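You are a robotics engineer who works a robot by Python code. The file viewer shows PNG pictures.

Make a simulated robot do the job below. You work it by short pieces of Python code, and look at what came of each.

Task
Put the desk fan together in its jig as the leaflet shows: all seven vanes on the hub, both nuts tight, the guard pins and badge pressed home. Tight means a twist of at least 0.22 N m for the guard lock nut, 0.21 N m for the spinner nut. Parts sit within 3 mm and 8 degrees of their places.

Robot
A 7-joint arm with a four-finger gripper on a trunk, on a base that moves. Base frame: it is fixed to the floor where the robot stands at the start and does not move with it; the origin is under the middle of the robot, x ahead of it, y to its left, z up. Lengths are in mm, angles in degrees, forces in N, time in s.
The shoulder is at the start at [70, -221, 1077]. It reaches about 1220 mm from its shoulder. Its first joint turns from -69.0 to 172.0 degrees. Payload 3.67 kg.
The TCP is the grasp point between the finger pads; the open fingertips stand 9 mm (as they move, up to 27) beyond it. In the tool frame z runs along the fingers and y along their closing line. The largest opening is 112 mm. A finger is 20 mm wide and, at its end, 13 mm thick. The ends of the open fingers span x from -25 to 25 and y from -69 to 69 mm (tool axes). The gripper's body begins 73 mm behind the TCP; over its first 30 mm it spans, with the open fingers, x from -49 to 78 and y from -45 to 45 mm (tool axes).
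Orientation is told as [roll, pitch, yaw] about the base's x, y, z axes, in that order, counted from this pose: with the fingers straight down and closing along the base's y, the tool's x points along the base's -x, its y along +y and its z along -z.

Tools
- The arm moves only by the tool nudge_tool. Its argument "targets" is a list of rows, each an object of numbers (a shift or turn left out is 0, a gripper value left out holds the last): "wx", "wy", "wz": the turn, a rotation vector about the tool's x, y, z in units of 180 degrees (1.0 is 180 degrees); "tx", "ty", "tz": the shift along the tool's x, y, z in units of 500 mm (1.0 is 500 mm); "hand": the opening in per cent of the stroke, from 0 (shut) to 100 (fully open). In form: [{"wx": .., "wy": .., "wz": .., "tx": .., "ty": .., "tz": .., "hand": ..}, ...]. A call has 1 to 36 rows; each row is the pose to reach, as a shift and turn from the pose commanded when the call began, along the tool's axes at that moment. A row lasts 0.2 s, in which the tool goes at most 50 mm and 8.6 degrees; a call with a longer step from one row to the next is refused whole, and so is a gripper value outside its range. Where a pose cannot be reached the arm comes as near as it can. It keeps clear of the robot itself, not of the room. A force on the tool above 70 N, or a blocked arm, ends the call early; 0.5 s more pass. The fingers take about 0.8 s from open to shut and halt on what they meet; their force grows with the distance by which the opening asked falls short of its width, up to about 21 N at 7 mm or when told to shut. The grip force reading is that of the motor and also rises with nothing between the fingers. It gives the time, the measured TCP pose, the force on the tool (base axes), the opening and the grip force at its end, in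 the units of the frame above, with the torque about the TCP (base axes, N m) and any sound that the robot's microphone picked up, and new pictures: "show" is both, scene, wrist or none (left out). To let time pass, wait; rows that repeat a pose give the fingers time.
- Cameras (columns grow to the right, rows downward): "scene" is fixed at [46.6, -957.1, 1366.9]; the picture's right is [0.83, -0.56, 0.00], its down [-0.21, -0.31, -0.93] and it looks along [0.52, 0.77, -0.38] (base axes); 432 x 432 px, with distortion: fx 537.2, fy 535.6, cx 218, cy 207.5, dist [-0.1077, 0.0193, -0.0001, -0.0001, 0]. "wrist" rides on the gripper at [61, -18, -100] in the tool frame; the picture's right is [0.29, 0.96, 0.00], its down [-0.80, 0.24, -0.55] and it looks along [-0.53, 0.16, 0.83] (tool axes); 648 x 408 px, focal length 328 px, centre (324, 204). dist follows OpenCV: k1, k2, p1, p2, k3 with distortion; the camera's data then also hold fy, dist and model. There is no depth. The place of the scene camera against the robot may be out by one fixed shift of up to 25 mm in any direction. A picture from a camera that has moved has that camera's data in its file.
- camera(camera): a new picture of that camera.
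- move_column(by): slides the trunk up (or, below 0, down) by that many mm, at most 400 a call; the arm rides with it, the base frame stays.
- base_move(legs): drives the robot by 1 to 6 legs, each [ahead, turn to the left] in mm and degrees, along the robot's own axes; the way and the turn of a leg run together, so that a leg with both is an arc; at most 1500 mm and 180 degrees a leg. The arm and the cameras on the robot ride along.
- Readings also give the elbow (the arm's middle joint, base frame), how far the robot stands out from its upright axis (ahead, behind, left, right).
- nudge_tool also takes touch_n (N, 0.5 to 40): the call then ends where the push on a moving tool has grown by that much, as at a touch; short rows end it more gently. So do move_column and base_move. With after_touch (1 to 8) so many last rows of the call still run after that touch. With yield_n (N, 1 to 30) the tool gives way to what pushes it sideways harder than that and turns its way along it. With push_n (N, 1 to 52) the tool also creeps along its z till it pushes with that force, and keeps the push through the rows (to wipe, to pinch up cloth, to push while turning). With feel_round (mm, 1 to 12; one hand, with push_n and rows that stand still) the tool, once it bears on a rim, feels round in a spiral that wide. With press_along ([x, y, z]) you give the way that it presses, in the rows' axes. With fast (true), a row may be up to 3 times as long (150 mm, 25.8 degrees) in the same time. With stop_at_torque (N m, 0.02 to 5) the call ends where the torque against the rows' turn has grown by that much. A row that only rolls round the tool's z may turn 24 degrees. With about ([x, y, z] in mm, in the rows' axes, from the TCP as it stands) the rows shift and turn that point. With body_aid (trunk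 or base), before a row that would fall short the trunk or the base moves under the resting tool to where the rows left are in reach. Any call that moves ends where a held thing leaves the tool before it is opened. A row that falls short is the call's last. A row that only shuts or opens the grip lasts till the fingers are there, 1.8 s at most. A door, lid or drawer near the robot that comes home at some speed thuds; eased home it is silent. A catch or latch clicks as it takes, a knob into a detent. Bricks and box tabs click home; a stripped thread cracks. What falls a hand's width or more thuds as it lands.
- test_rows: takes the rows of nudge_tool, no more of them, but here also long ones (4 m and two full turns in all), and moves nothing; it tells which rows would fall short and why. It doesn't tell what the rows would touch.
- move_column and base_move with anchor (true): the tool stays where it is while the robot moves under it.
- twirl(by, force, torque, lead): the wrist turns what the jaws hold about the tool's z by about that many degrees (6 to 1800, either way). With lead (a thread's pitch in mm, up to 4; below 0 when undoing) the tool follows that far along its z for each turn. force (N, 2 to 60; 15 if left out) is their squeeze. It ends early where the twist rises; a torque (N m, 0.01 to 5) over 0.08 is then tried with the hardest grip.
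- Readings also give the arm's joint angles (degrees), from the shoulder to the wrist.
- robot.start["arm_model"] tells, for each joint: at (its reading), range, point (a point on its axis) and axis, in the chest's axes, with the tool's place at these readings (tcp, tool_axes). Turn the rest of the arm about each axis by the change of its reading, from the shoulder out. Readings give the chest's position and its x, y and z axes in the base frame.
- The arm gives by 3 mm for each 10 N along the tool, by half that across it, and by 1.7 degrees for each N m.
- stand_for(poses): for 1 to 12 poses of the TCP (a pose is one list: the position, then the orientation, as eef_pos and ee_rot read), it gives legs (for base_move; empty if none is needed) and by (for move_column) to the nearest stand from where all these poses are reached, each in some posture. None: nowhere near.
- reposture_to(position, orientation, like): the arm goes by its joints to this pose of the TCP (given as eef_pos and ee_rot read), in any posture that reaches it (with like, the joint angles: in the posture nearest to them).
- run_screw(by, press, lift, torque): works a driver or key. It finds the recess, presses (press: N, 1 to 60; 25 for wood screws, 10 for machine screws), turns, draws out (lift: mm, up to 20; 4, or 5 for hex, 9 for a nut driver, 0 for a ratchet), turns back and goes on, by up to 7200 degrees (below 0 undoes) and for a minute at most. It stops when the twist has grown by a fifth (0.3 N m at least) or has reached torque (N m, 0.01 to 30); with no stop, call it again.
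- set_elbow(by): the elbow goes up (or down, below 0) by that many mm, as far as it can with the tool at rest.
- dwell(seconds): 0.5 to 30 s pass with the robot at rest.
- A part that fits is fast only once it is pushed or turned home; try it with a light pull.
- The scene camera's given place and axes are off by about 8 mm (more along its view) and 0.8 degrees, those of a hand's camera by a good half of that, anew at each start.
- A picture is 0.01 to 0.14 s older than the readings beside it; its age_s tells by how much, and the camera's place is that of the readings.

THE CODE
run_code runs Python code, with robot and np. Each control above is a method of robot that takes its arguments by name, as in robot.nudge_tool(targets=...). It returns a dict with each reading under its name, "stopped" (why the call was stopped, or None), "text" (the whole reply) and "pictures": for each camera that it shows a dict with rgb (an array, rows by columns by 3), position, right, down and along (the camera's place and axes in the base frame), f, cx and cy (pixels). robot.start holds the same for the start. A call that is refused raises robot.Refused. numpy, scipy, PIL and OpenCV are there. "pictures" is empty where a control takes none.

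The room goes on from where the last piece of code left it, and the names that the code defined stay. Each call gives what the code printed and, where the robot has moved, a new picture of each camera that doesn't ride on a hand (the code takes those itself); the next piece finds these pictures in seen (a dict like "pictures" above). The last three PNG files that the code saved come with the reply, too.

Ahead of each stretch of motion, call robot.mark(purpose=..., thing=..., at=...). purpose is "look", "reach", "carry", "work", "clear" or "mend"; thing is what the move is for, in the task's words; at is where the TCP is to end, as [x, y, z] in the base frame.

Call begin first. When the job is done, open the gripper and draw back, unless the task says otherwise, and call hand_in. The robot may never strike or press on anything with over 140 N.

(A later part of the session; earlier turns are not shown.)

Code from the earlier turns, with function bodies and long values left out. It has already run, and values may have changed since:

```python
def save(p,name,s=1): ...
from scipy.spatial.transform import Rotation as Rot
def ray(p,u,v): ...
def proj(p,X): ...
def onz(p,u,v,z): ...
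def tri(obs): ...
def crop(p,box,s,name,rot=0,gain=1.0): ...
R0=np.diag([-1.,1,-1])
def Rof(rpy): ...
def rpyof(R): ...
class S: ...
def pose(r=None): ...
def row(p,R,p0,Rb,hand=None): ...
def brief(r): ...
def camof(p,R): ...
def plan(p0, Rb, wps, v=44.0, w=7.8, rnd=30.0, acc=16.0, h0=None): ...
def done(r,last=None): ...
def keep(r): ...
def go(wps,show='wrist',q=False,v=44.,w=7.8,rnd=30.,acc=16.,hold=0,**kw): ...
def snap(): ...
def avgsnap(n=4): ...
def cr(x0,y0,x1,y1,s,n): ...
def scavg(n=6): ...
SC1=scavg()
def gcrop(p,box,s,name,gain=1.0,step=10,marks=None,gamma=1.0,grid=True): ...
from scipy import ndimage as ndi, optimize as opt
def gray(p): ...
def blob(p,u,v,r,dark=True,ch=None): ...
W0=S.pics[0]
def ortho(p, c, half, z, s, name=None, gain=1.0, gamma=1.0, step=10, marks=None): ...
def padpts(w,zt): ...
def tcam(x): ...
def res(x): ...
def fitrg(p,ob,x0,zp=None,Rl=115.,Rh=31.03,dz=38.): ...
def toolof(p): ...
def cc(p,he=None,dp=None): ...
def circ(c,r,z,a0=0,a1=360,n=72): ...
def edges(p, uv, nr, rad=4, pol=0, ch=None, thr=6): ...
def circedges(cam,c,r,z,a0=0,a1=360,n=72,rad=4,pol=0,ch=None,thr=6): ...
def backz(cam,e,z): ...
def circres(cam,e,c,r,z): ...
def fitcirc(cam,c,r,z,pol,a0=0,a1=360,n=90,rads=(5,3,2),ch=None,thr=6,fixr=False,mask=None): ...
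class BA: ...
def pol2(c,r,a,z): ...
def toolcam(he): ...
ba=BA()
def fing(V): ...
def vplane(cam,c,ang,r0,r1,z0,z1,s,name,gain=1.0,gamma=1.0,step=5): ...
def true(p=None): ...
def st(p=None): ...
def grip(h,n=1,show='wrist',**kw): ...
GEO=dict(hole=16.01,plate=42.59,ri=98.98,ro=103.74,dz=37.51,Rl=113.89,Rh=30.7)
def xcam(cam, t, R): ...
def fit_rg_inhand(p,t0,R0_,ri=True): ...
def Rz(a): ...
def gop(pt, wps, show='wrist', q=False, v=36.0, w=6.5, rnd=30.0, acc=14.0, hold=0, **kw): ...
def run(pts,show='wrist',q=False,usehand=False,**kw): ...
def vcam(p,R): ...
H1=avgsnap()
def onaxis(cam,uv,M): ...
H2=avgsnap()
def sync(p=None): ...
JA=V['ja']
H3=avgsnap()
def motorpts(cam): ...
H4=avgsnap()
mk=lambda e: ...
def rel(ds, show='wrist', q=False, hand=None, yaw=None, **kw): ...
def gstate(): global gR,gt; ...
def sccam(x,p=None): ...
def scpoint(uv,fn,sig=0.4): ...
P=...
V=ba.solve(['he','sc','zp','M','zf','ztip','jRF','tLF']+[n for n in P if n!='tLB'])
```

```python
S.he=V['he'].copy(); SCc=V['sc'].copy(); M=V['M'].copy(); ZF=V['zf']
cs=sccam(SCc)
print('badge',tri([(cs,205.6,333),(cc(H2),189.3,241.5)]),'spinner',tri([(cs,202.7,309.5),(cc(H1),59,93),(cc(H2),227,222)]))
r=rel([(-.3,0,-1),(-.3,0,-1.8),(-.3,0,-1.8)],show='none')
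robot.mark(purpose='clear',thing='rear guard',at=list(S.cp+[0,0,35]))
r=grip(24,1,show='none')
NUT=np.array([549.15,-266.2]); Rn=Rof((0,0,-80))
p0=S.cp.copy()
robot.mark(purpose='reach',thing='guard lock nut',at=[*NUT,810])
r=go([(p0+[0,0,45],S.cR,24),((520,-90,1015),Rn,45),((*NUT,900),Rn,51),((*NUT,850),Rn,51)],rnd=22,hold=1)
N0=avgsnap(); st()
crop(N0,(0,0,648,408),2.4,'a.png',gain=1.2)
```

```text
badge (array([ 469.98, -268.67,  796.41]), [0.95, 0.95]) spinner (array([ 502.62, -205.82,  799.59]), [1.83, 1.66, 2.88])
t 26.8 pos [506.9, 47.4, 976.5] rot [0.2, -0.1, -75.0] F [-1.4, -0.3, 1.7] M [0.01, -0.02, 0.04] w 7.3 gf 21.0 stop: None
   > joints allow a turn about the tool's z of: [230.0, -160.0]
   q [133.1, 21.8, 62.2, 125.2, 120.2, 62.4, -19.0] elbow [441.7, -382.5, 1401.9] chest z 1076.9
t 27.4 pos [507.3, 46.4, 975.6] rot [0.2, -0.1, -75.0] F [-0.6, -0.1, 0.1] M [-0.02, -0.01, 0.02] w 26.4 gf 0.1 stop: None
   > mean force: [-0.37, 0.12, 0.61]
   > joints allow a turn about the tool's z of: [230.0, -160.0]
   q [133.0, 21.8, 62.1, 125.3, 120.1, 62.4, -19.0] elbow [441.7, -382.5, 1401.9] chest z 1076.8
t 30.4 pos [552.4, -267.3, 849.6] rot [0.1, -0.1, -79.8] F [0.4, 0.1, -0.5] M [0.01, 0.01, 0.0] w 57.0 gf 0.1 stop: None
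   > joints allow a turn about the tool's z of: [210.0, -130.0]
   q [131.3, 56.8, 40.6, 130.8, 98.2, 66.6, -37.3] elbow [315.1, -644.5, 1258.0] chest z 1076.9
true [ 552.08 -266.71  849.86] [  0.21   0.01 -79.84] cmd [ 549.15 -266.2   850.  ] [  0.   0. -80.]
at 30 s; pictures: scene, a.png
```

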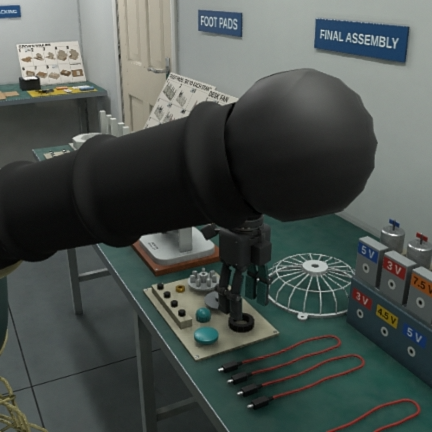

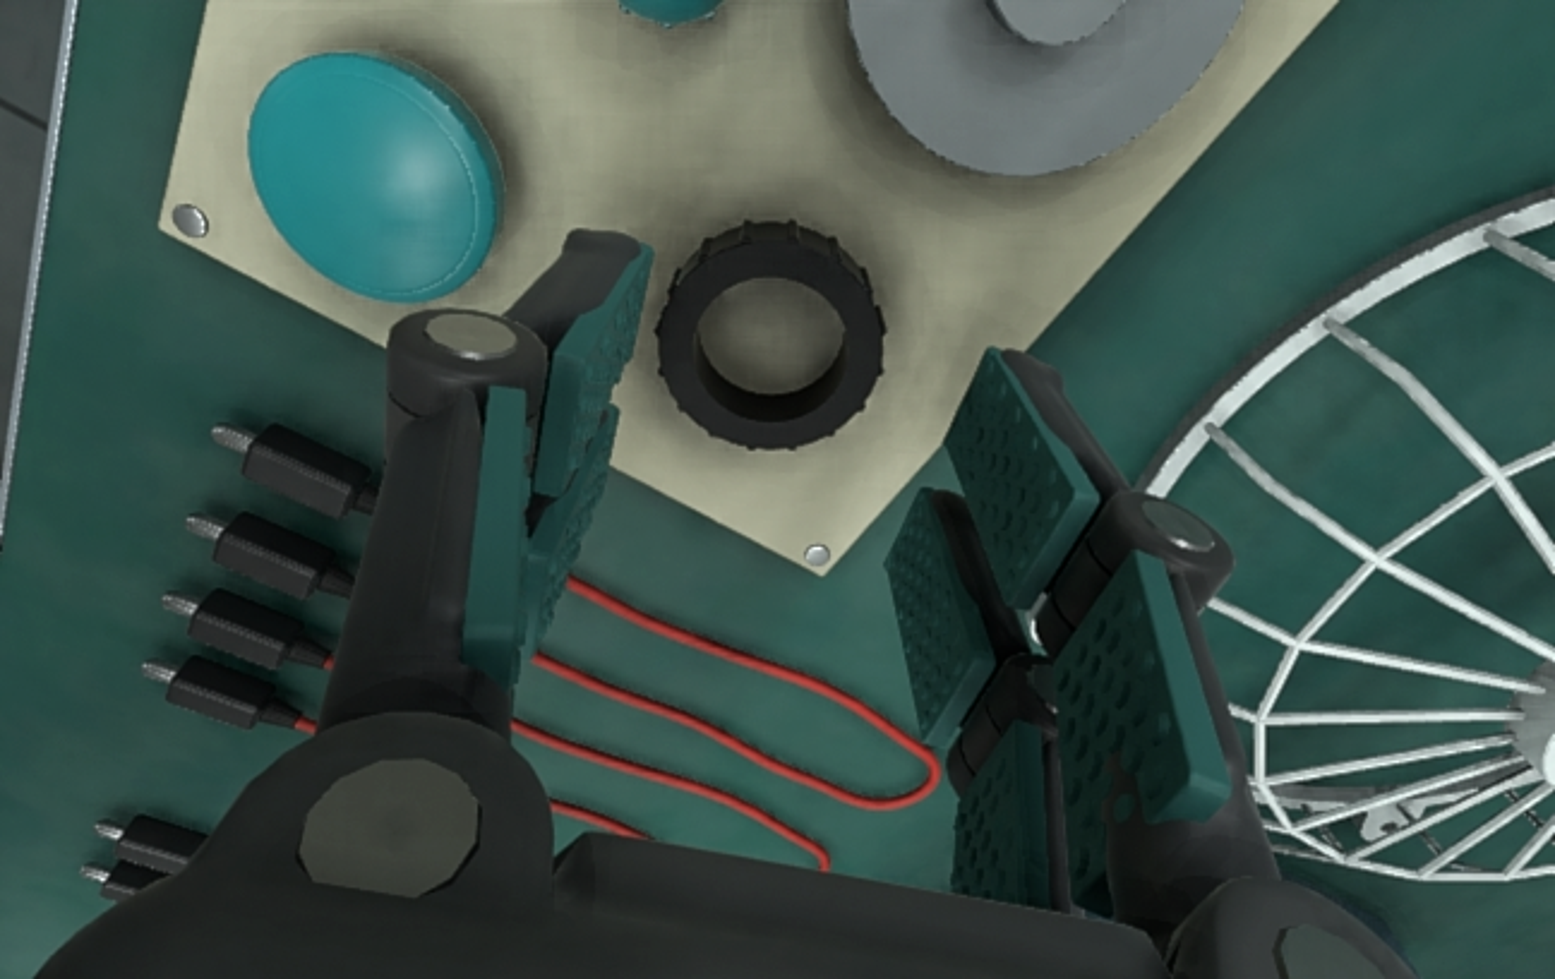

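```python
def sidemask(cam,c,z,near):
    d=cam['position'][:2]-np.array(c[:2]); d/=np.linalg.norm(d); a=np.degrees(np.arctan2(d[1],d[0]))
    return a if near else a+180
def arc(cam,c,r,z,pol,near,half=65,rad=3,n=40,ch=None,thr=5):
    a=sidemask(cam,c,z,near); return circedges(cam,c,r,z,a-half,a+half,n,rad,pol,ch,thr)
def fitparts(pics,spec,x0,fixed={},rads=(4,2,2),thr=5,ch=None,verbose=True,prior={}):
    # spec: list of (rname,zname,pol,near(True/False/None),half); x0: dict of unknowns incl cx,cy
    names=list(x0); x=np.array([x0[n] for n in names],float); cams=[cc(p) for p in pics]
    def D(x): return {**fixed,**dict(zip(names,x))}
    for rad in rads:
        d=D(x); c=(d['cx'],d['cy']); Es=[]
        for k,cam in enumerate(cams):
            g=None if ch is None else ch(cam['rgb'].astype(float))
            for rn,zn,pol,near,half in spec:
                r_=eval(rn,dict(d)); z=eval(zn,dict(d))
                e=circedges(cam,c,r_,z,n=60,rad=rad,pol=pol,ch=g,thr=thr) if near is None else arc(cam,c,r_,z,pol,near,half,rad,ch=g,thr=thr)
                if len(e)>2: Es.append((k,rn,zn,pol,e))
        def f(x):
            d=D(x); return np.concatenate([circres(cams[k],e,(d['cx'],d['cy']),eval(rn,dict(d)),eval(zn,dict(d)))+0.15*pol for k,rn,zn,pol,e in Es]+[[(d[n]-v)/sg*0.3] for n,(v,sg) in prior.items()])
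        s=opt.least_squares(f,x,loss='cauchy',f_scale=0.4); x=s.x
    d=D(x)
    if verbose: print({k:round(float(v),2) for k,v in d.items()},'inl',(np.abs(s.fun)<.5).mean().round(2),len(s.fun))
    return d,Es
spec=[('ri','z1',-1,True,55),('ri','z0',-1,False,55),('ro','z1',1,False,80),('ro','z0',1,True,70)]
d,Es=fitparts([N0],spec,dict(cx=549.2,cy=-266.2,ri=15,ro=23,z1=795),dict(z0=782.5))
d2,Es2=fitparts([N0,H1],spec,dict(cx=549.2,cy=-266.2,ri=15,ro=23,z1=795,z0=782.5))
gcrop(N0,(260,80,390,200),9,'a.png',1.3,gamma=0.6,marks=[(e,'red') for k,_,_,_,e in Es])
```

```text
{'z0': 782.5, 'cx': 549.26, 'cy': -266.52, 'ri': 16.09, 'ro': 23.66, 'z1': 795.44} inl 0.86 160
{'cx': 549.04, 'cy': -265.98, 'ri': 15.94, 'ro': 23.42, 'z1': 796.83, 'z0': 783.94} inl 0.92 320
at 30 s; pictures: a.png
```

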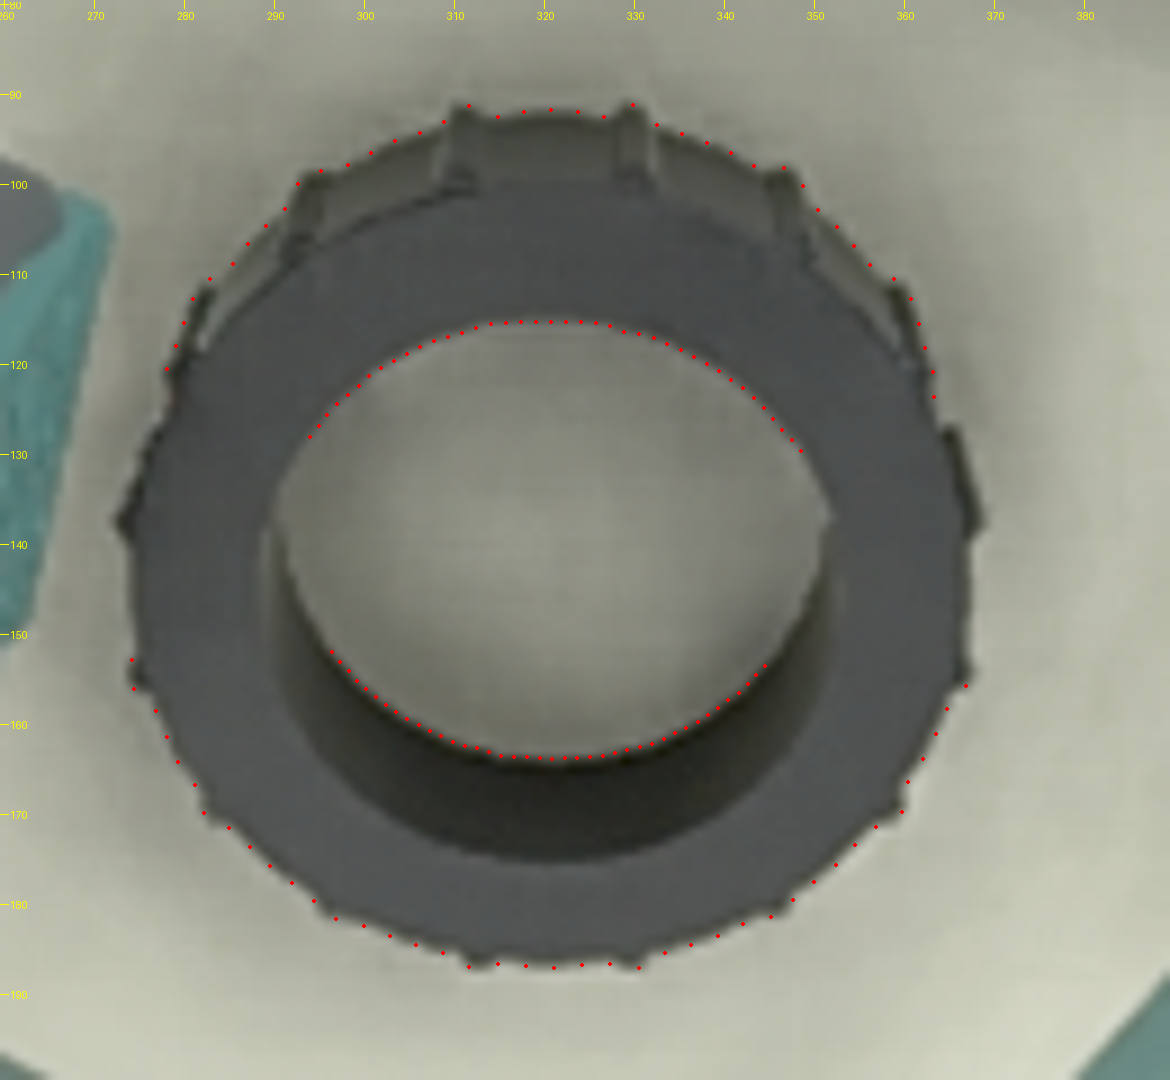

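```python
tc=toolcam(S.he)
def onx(uv,x):
    o,d=ray(tc,*uv); return o+d*(x-o[0])/d[0]
print(onx((271.8,103.5),25),onx((412.5,145.5),25),onx((392.5,184.5),5),onx((382.5,204),-5),onx((368,235.5),-25))
print(onx((304,112.5),25),onx((382,135),25))
print(onx((183.5,94),25),onx((486,180.5),25))
gcrop(N0,(230,80,470,320),5,'a.png',1.5,gamma=0.7,marks=[(proj(tc,padpts(57,24)),'red')])
```

```text
[ 25.   -28.63  23.84] [25.   28.61 23.09] [ 5.   28.98 25.31] [-5.   28.18 23.97] [-25.    29.03  25.51]
[ 25.   -16.2   24.37] [25.   15.82 24.89]
[ 25.   -55.37   8.16] [25.   55.03  8.33]
at 30 s; pictures: a.png
```

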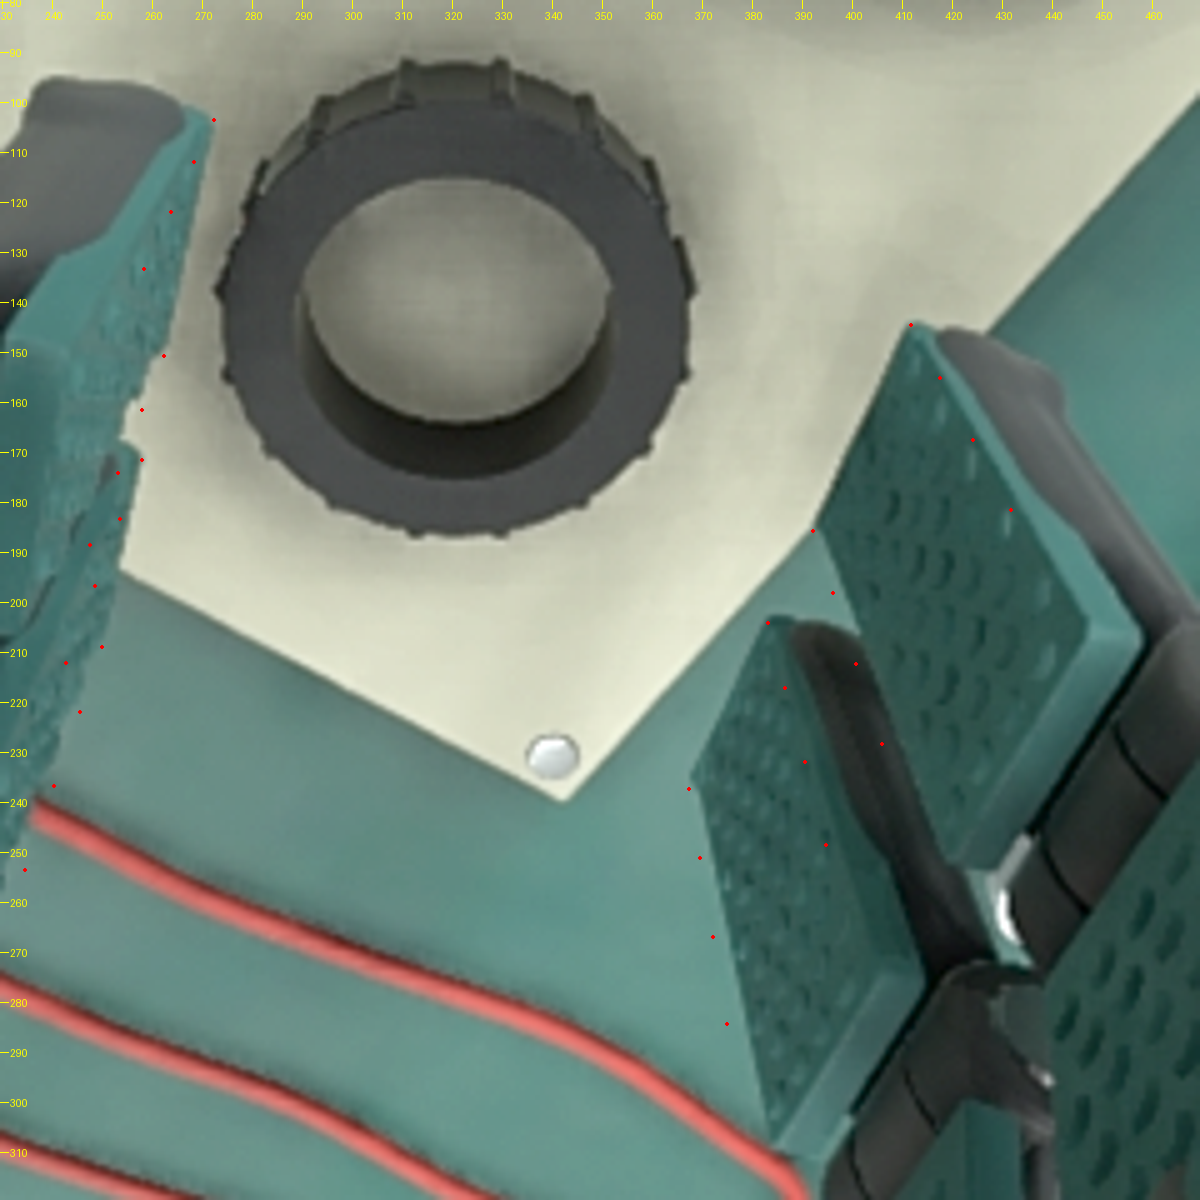

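```python
def tipz(w): return 27-(60-np.sqrt(3600-(w/2-13)**2))
sync(N0); NUT=np.array([549.2,-266.4])
r=go([((*NUT,830),Rn),((*NUT,811.8),Rn)],v=20,acc=10,rnd=8,show='none')
r=grip(0,1); N1=avgsnap(); st()
crop(N1,(150,50,500,350),4,'a.png',gain=1.3)
```

```text
t 31.3 pos [547.0, -266.8, 814.7] rot [0.1, -0.1, -79.8] F [0.1, -0.1, 1.2] M [-0.04, 0.0, -0.01] w 57.0 gf 0.0 stop: None
   > joints allow a turn about the tool's z of: [210.0, -130.0]
   q [128.3, 56.1, 38.9, 131.2, 94.3, 63.7, -35.4] elbow [329.1, -639.8, 1245.0] chest z 1076.9
t 32.4 pos [547.2, -266.8, 814.5] rot [0.2, 0.0, -80.2] F [-1.2, -0.1, 0.3] M [-0.03, 0.05, 0.01] w 45.1 gf 21.1 stop: None
   > mean force: [-0.35, -0.13, 0.58]
   > joints allow a turn about the tool's z of: [210.0, -130.0]
   q [128.3, 56.1, 38.9, 131.2, 94.3, 63.6, -35.1] elbow [329.7, -639.4, 1247.2] chest z 1076.9
true [ 547.09 -266.07  815.05] [  0.18   0.11 -80.25] cmd [ 549.2 -266.4  811.8] [  0.   0. -80.]
at 32 s; pictures: scene, a.png
```

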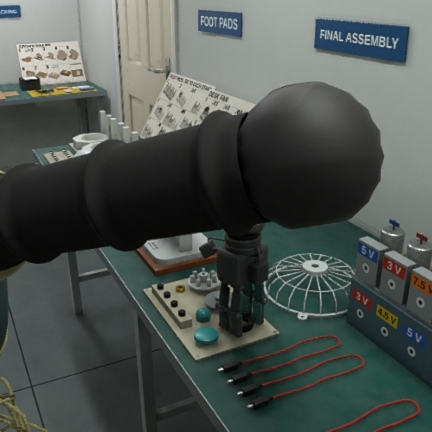

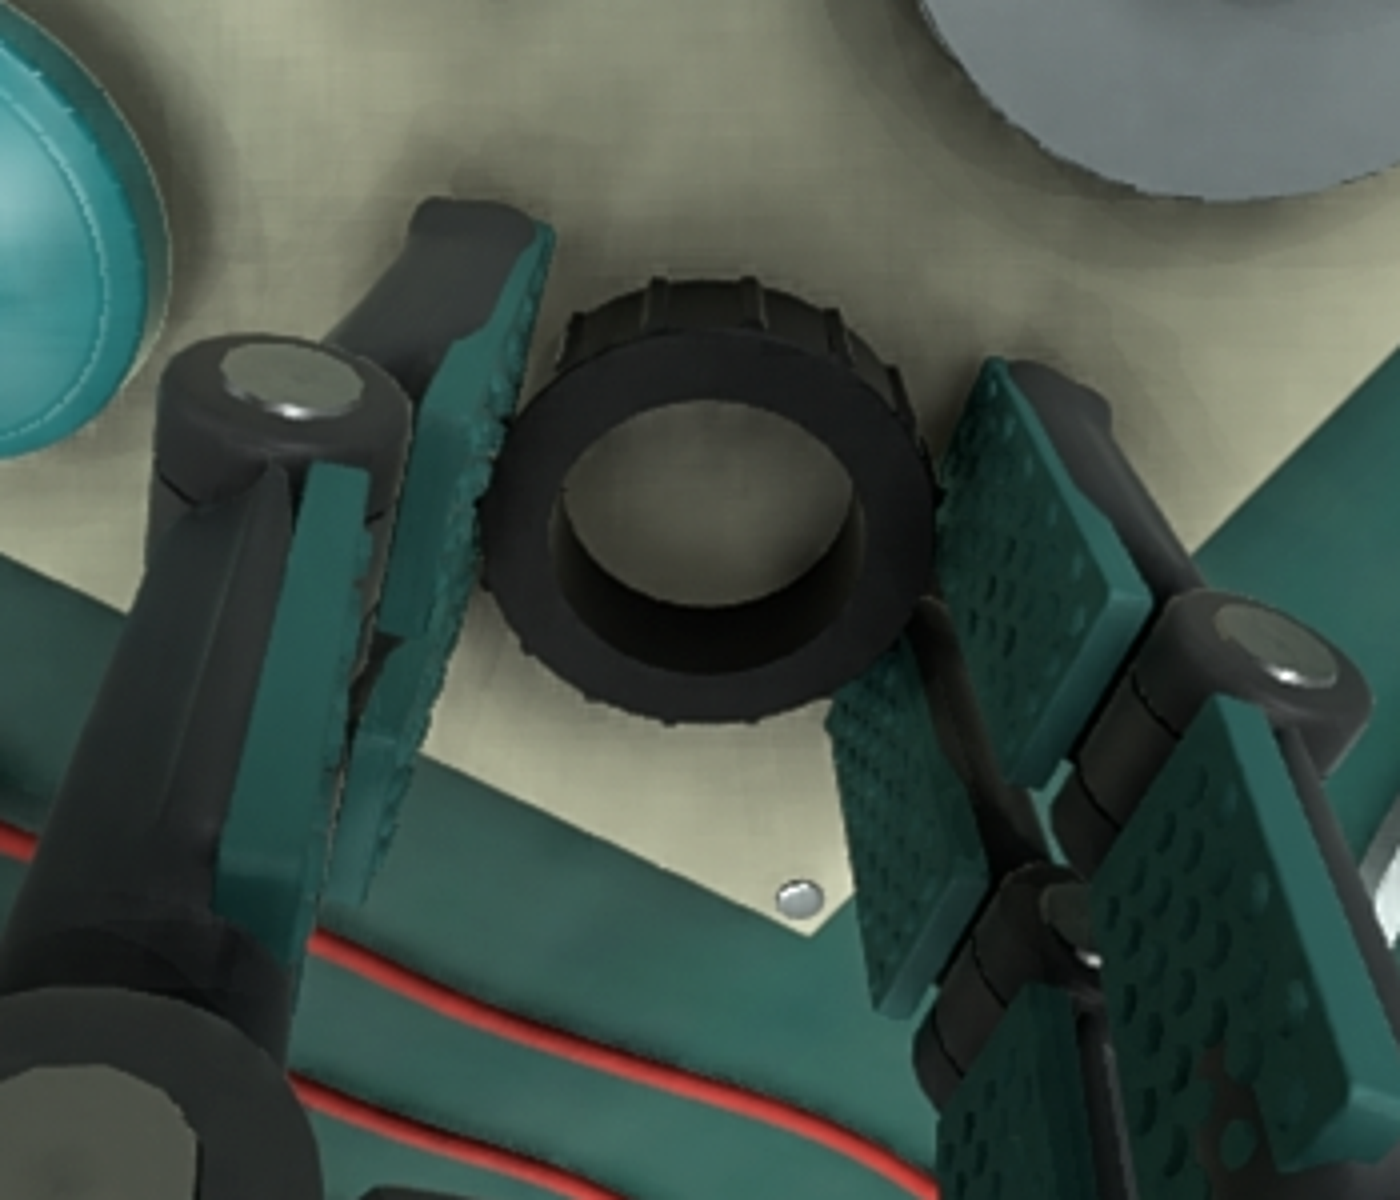

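```python
def inhand(p):
    # pseudo picture whose 'world' is the tool frame turned upright (x=-tool x, y=tool y, z=-tool z), origin TCP
    q=dict(rgb=p['rgb']); q['T']=(np.zeros(3),R0.copy()); return q
def uptool(v): return R0@np.array(v,float)
d,Es=fitparts([inhand(N1)],spec,dict(cx=0,cy=0,z1=-19,z0=-32),dict(ri=16.0,ro=23.55))
nt=uptool([d['cx'],d['cy'],d['z0']]); print(nt)
S.log=[]
def lg(p=None):
    p=p or S.w; t,R=true(p); e=t-S.cp; er=np.degrees(Rot.from_matrix(R@S.cR.T).as_rotvec())
    S.log.append((S.cp.copy(),S.cR.copy(),t,R,S.r['joint angles'])); print('true',t,rpyof(R),'err',e,er,'eef err',pose()[0]-S.cp)
S.cp=S.cp+np.array([-1.0,0.2,1.6])
robot.mark(purpose='carry',thing='guard lock nut',at=[*M,962])
r=gop(nt,[((549,-262,860),Rn),((570,-120,1003),Rof((0,0,-65))),((*M,1000),Rof((0,0,-50)))],v=42,rnd=50,hold=1)
N2=avgsnap(); lg()
crop(N2,(0,0,648,408),2.4,'a.png',gain=1.2)
```

```text
{'ri': 16.0, 'ro': 23.55, 'cx': -0.38, 'cy': 0.15, 'z1': -17.55, 'z0': -30.58} inl 0.86 146
[ 0.38  0.15 30.58]
t 35.8 pos [605.3, 70.6, 1029.8] rot [-0.1, -0.1, -50.3] F [-0.8, 1.1, -1.4] M [0.07, -0.02, -0.01] w 45.1 gf 20.9 stop: None
   > joints allow a turn about the tool's z of: [260.0, -130.0]
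   q [129.4, 20.3, 65.9, 109.8, 123.2, 72.1, -53.6] elbow [465.7, -369.5, 1379.3] chest z 1076.1
true [ 605.6    70.26 1029.98] [ -0.04   0.   -50.39] err [ 1.32 -1.48 -0.59] [-0.02  0.03 -0.39] eef err [ 1.02 -1.14 -0.78]
at 36 s; pictures: scene, a.png
```

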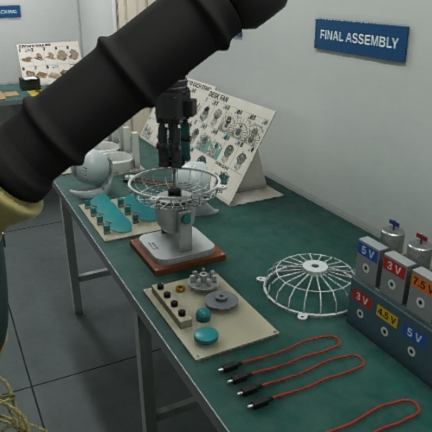

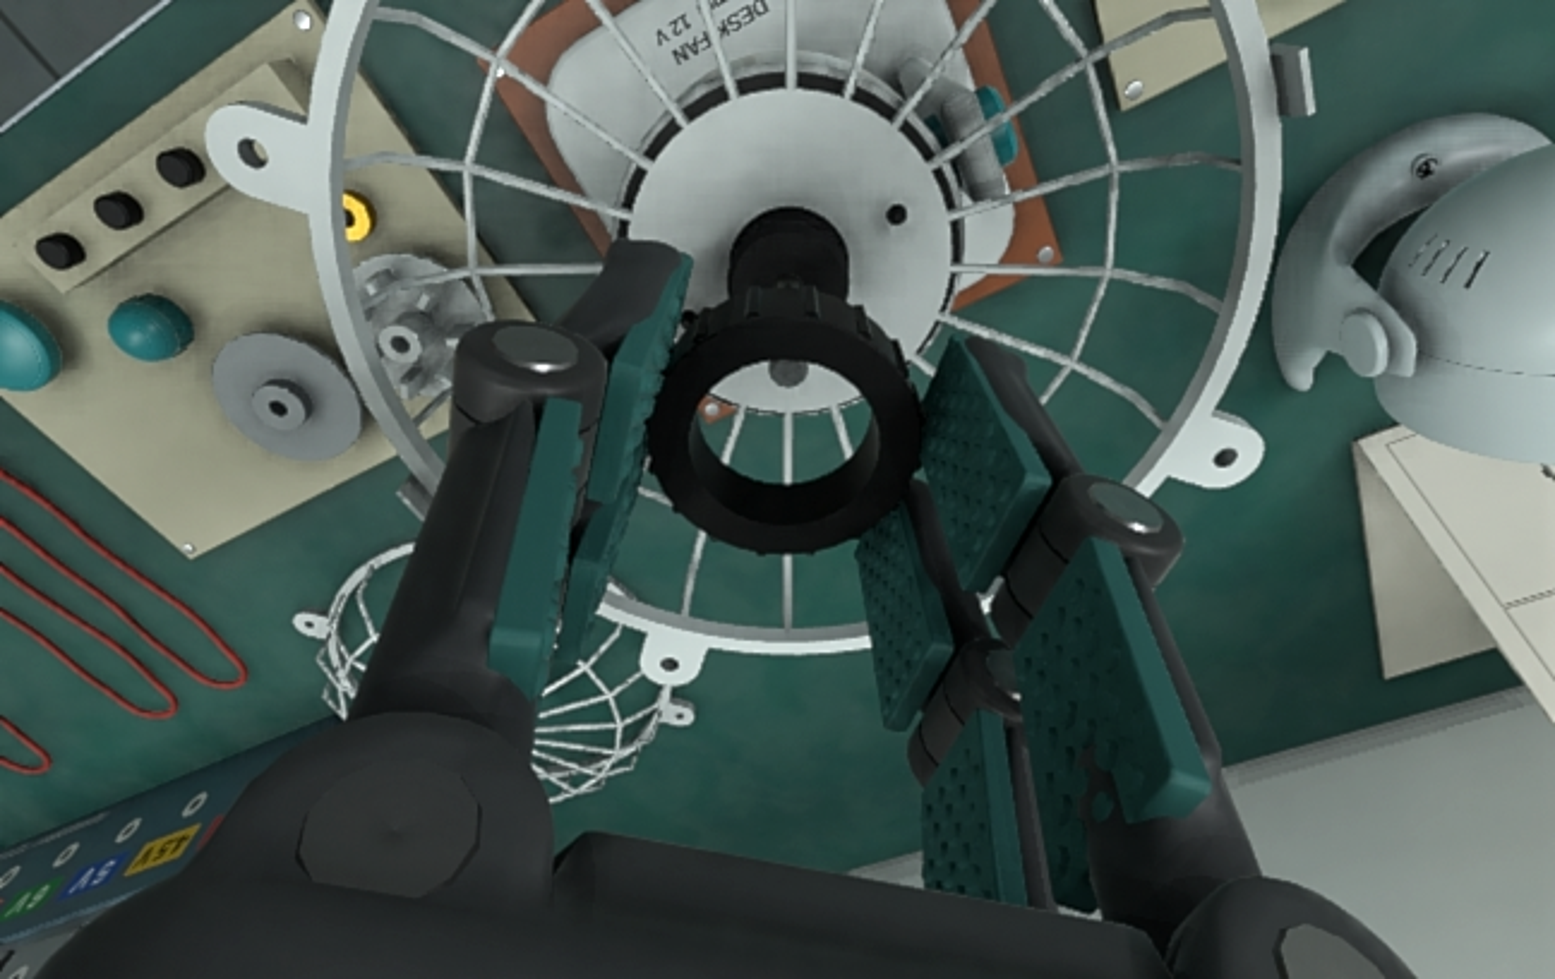

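```python
FAN=dict(c=M.copy(),zp=920.3,yaw=JA+45)
def teal(rgb): return (rgb[...,1]+rgb[...,2])/2-rgb[...,0]
def red(rgb): return rgb[...,0]
def fanedges(cam,rad,plate=True):
    c=FAN['c']; z=FAN['zp']; g=cam['rgb'][...,0].astype(float); out=[]
    for k,zz,pol in(('plate',z,-1),('ri',z+GEO['dz'],1),('ro',z+GEO['dz'],-1)):
        if k=='plate' and not plate: continue
        e=circedges(cam,c,GEO[k],zz,n=60 if k=='plate' else 180,rad=rad,pol=pol,ch=g,thr=8); out.append((e,k,zz,pol))
    return out
def fanlugs(cam,p):
    out=[]; g=p['rgb'][...,0].astype(float)
    for i in range(4):
        X=pol2(FAN['c'],GEO['Rl'],FAN['yaw']+90*i,FAN['zp']+GEO['dz']); uv=proj(cam,X)[0]
        if not(12<uv[0]<636 and 12<uv[1]<396) or (X-cam['position'])@cam['along']<20: continue
        ring=proj(cam,circ(X,5.5,X[2],n=16)); val=ndi.map_coordinates(g,[ring[:,1],ring[:,0]],order=1)
        if val.min()<0.6*np.median(val) or np.median(val)<90: continue
        c,r_,e,rms,n=fitcirc(cam,X,2.7,X[2],1,n=24,rads=(2.5,1.5),ch=g,fixr=False)
        if len(e)>14 and 2<r_<3.4: out.append((i,proj(cam,[*c,X[2]])[0],r_))
    return out
def locate(p,plate=True,verbose=True,draw=None):
    x=np.zeros(6)
    for rad in(4,2.5,2):
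        cam=cc(p,dp=x); Es=fanedges(cam,rad,plate); Ls=fanlugs(cam,p) if rad<3 else []
        def f(x):
            c=cc(p,dp=x)
            return np.concatenate([circres(c,e,FAN['c'],GEO[k],z)+0.17*pol for e,k,z,pol in Es if len(e)]+[2*(proj(c,pol2(FAN['c'],GEO['Rl'],FAN['yaw']+90*i,FAN['zp']+GEO['dz']))[0]-uv) for i,uv,_ in Ls]+[x[:3]/1.5*.4,x[3:]/0.1*.6])
        s=opt.least_squares(f,x,loss='cauchy',f_scale=0.4); x=s.x
    if verbose: print('locate',x,'inl',(np.abs(s.fun)<.5).sum(),len(s.fun),'lugs',[(i,round(r_,1)) for i,_,r_ in Ls],s.fun[-6-2*len(Ls):-6]/2)
    if draw: gcrop(p,(0,0,648,408),2.4,draw,1.1,marks=[(e,'red') for e,_,_,_ in Es if len(e)]+[(uv,'blue') for _,uv,_ in Ls],grid=False)
    t,R=p['T']; return t+x[:3],Rot.from_rotvec(np.radians(x[3:])).as_matrix()@R,Es,Ls
t,R,Es,Ls=locate(N2,draw='a.png'); print(t,rpyof(R))
```

```text
locate [ 0.15 -0.66 -2.67 -0.01  0.16  0.07] inl 205 214 lugs [(1, np.float64(2.8)), (2, np.float64(2.6)), (3, np.float64(2.7))] [-0.07 -0.02  0.11 -0.05 -0.01 -0.11]
[ 605.75   69.6  1027.31] [ -0.17   0.1  -50.32]
at 36 s; pictures: a.png
```

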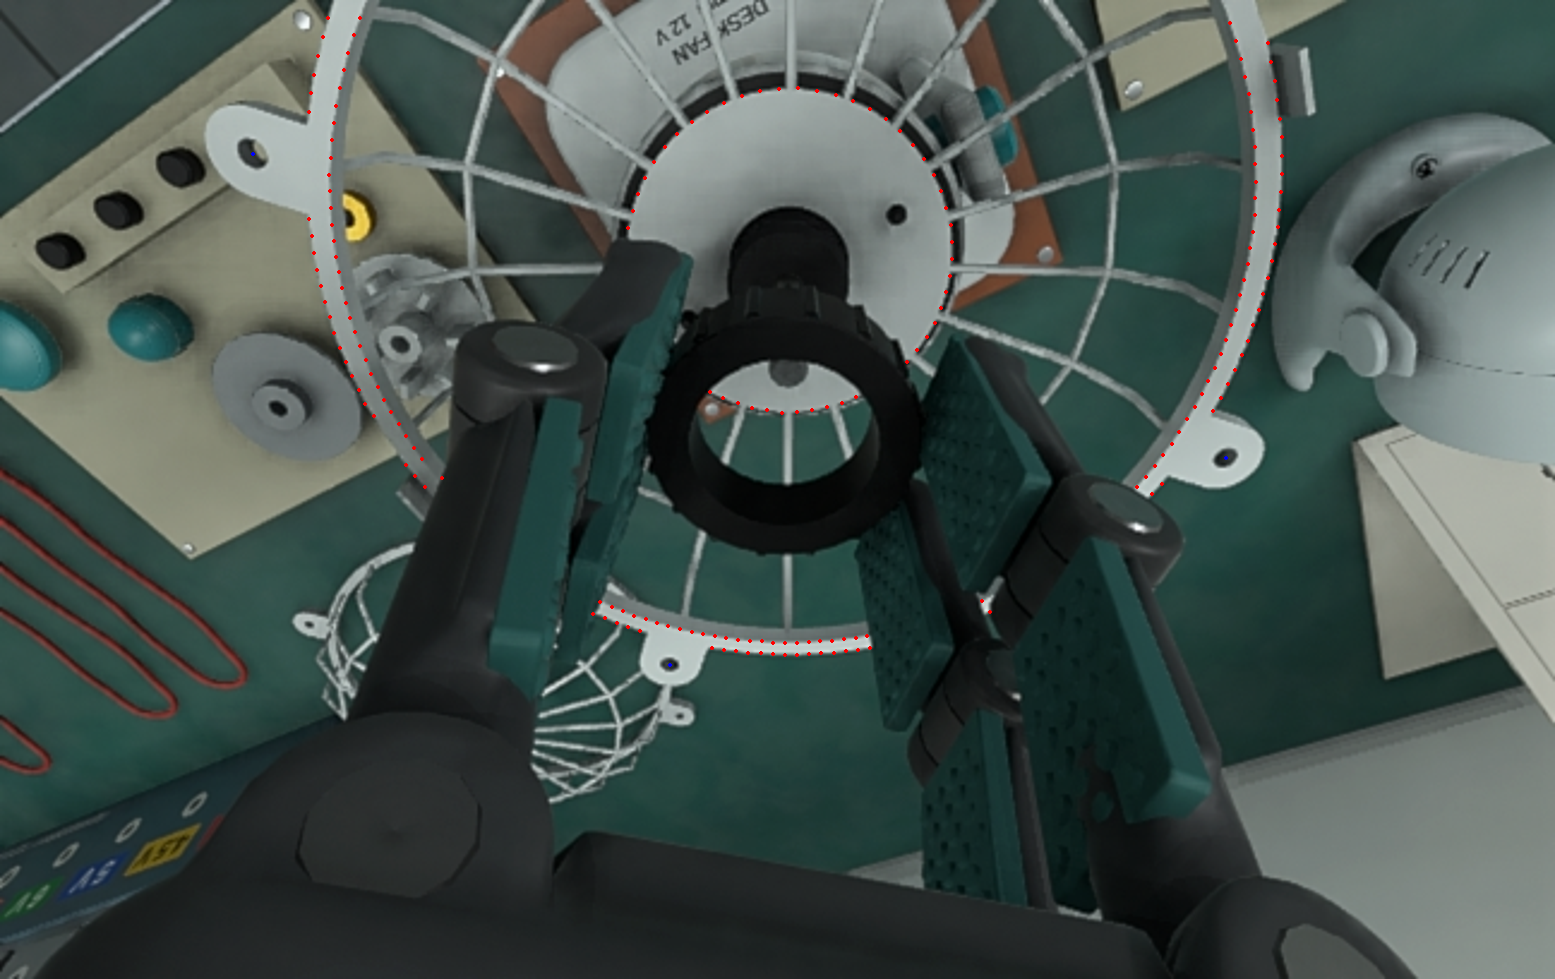

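```python
FAN['zp']=922.6
def relocated(p,**k):
    t,R,Es,Ls=locate(p,**k); q=dict(p); q['T']=(t,R); return q
q=relocated(N2); cam=cc(q); print(q['T'][0],rpyof(q['T'][1]))
d,Es=fitparts([q],[('r','z',1,False,80)],dict(cx=M[0],cy=M[1]),dict(r=3.9,z=986.4),rads=(3,2))
d,Es2=fitparts([q],[('r','z',1,True,70)],dict(cx=M[0],cy=M[1],r=16),dict(z=922.6),rads=(3,2))
d,Es3=fitparts([inhand(N2)],spec,dict(cx=0,cy=0,z1=-17.5,z0=-30.6),dict(ri=16.0,ro=23.55))
gcrop(N2,(280,70,390,180),9,'a.png',1.3,gamma=0.6,marks=[(e,'red') for k,_,_,_,e in Es+Es2]+[(proj(cam,circ(M,15,940,n=36)),'yellow'),(proj(cam,circ(M,4,986.4,n=12)),'yellow')])
```

```text
locate [ 0.15 -0.66 -0.37 -0.01  0.16  0.07] inl 206 214 lugs [(1, np.float64(2.8)), (2, np.float64(2.6)), (3, np.float64(2.7))] [-0.07 -0.02  0.11 -0.05 -0.01 -0.11]
[ 605.75   69.6  1029.61] [ -0.17   0.1  -50.32]
{'r': 3.9, 'z': 986.4, 'cx': 603.78, 'cy': 72.03} inl 1.0 40
{'z': 922.6, 'cx': 604.22, 'cy': 72.09, 'r': 16.04} inl 1.0 40
{'ri': 16.0, 'ro': 23.55, 'cx': -0.46, 'cy': 0.15, 'z1': -17.53, 'z0': -30.35} inl 0.86 140
at 36 s; pictures: a.png
```

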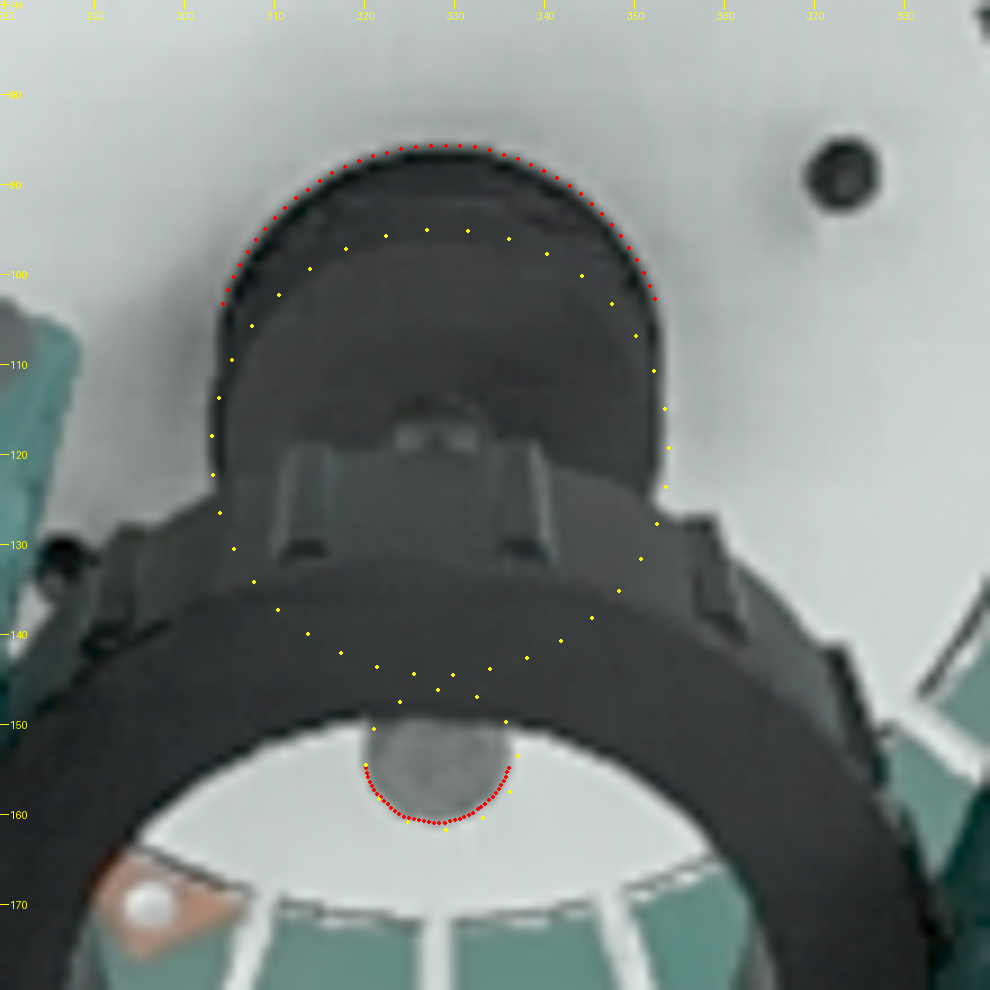

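```python
AX=np.array([603.9,72.05])
Rn2=Rof((0,0,-50))
S.cp=S.cp+np.array([0.7,-1.0,-0.3])
r=gop(nt,[((*AX,945),Rn2)],v=20,acc=7,hold=1)
N3=avgsnap(); lg()
q=relocated(N3); t,R=q['T']; print('nut',t+R@nt,rpyof(R))
crop(N3,(150,50,500,350),4,'a.png',gain=1.3)
```

```text
t 37.1 pos [603.5, 73.0, 975.3] rot [-0.1, -0.2, -50.3] F [-0.4, 0.4, 0.8] M [-0.02, 0.02, 0.03] w 45.1 gf 20.5 stop: None
   > joints allow a turn about the tool's z of: [260.0, -130.0]
   q [126.5, 19.2, 63.5, 111.8, 119.4, 67.9, -51.1] elbow [481.8, -360.5, 1362.3] chest z 1076.8
true [604.    72.37 974.94] [ -0.18  -0.09 -50.41] err [-0.03  0.7  -0.64] [-0.18  0.08 -0.41] eef err [-0.53  1.34 -0.28]
locate [-0.38  0.25 -0.22  0.06  0.13  0.06] inl 200 213 lugs [(3, np.float64(2.7))] [ 0.   -0.14]
nut [603.37  72.94 944.14] [ -0.25   0.04 -50.35]
at 37 s; pictures: scene, a.png
```

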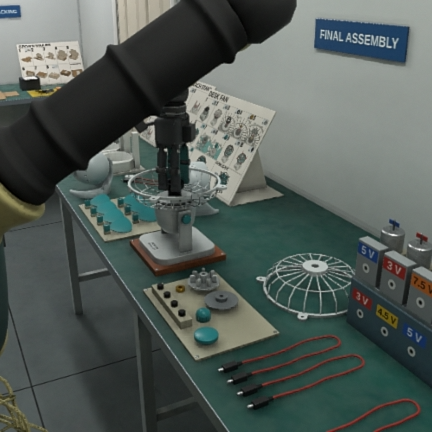

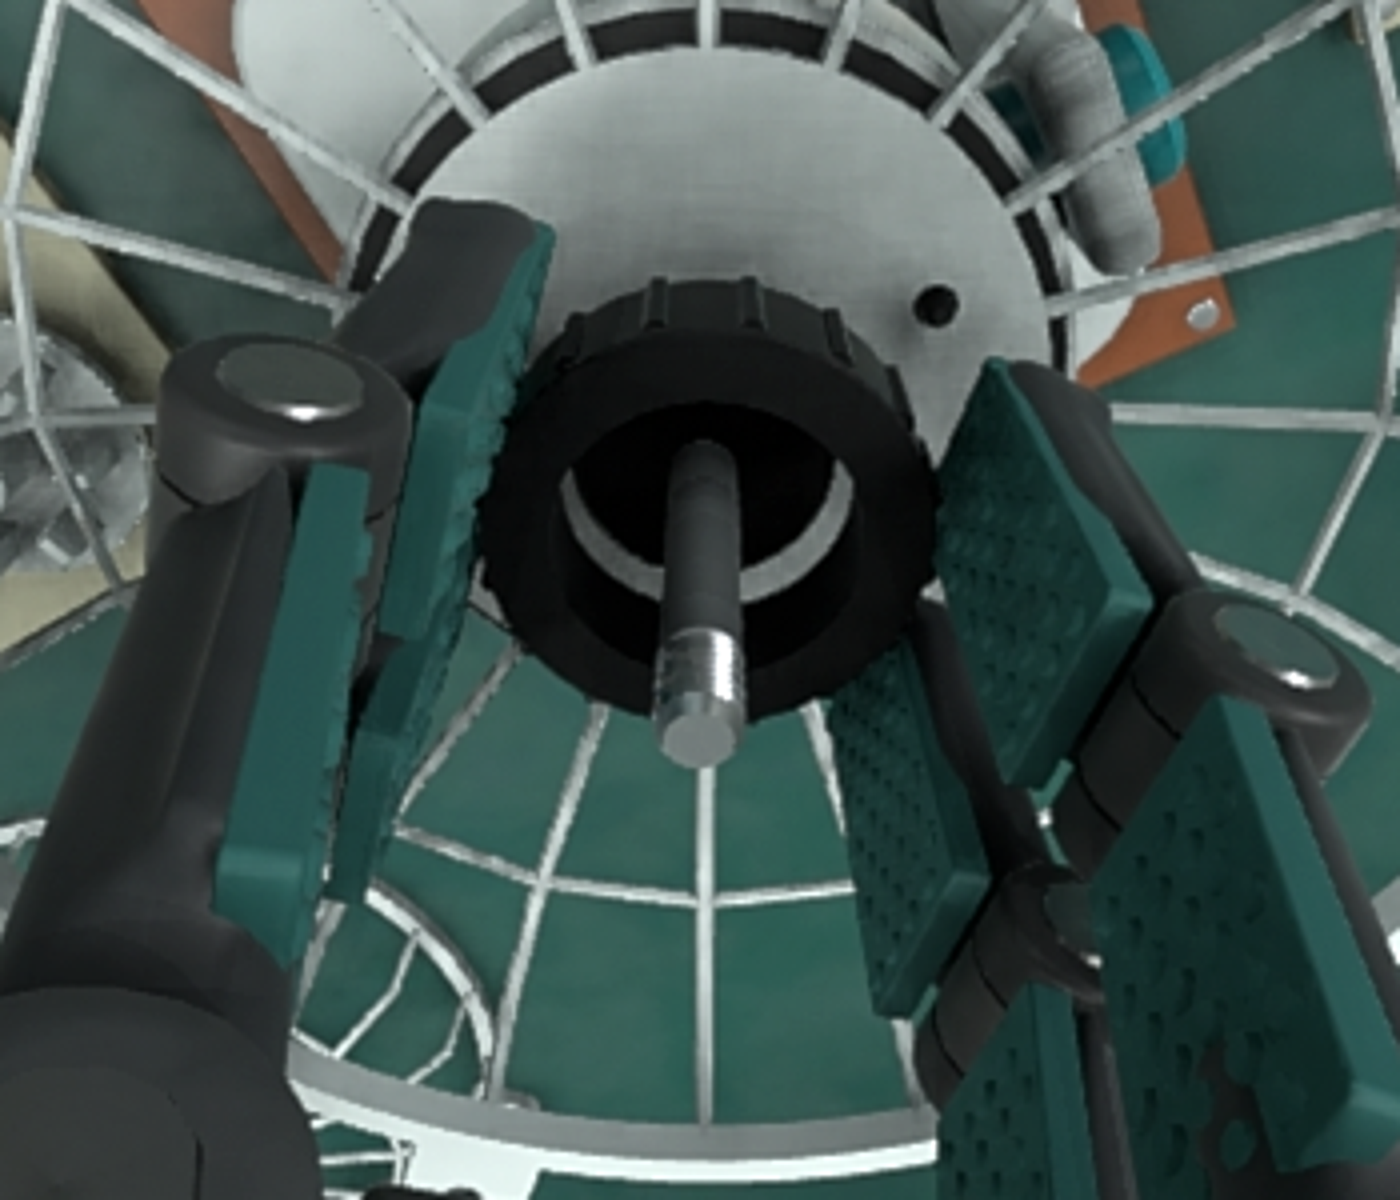

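```python
r=rel([(.4,-.7,-1),(.4,-.7,-3.5),(.4,-.7,-6),(.4,-.7,-9),(.4,-.7,-12),(.4,-.7,-15),(.4,-.7,-18),(.4,-.7,-21)],touch_n=3)
N4=avgsnap(); lg()
q=relocated(N4); t,R=q['T']; print('nut',t+R@nt,rpyof(R))
crop(N4,(150,50,500,350),4,'a.png',gain=1.3)
```

```text
t 38.6 pos [603.6, 71.6, 968.6] rot [0.0, -0.2, -50.4] F [1.9, 0.9, 1.0] M [0.0, -0.08, 0.0] w 45.1 gf 20.8 stop: stopped in row 5: the force on the tool changed by as much as was asked; the commanded pose now lies on the row's line, as far along as the tool got
   > joints allow a turn about the tool's z of: [260.0, -130.0]
   > stopped in row 5: the force on the tool changed by as much as was asked; the commanded pose now lies on the row's line, as far along as the tool got
   q [126.2, 19.3, 63.2, 112.2, 118.7, 67.3, -50.7] elbow [482.3, -360.9, 1359.0] chest z 1076.8
true [602.87  73.28 967.61] [ -0.    -0.01 -50.4 ] err [-0.73  1.68 -0.99] [0.14 0.12 0.  ] eef err [0. 0. 0.]
locate [ 0.   -2.03  0.33 -0.06  0.09  0.03] inl 198 218 lugs [(3, np.float64(2.7))] [-0.02 -0.17]
nut [602.7   71.6  937.37] [ -0.11  -0.   -50.36]
at 39 s; pictures: scene, a.png
```

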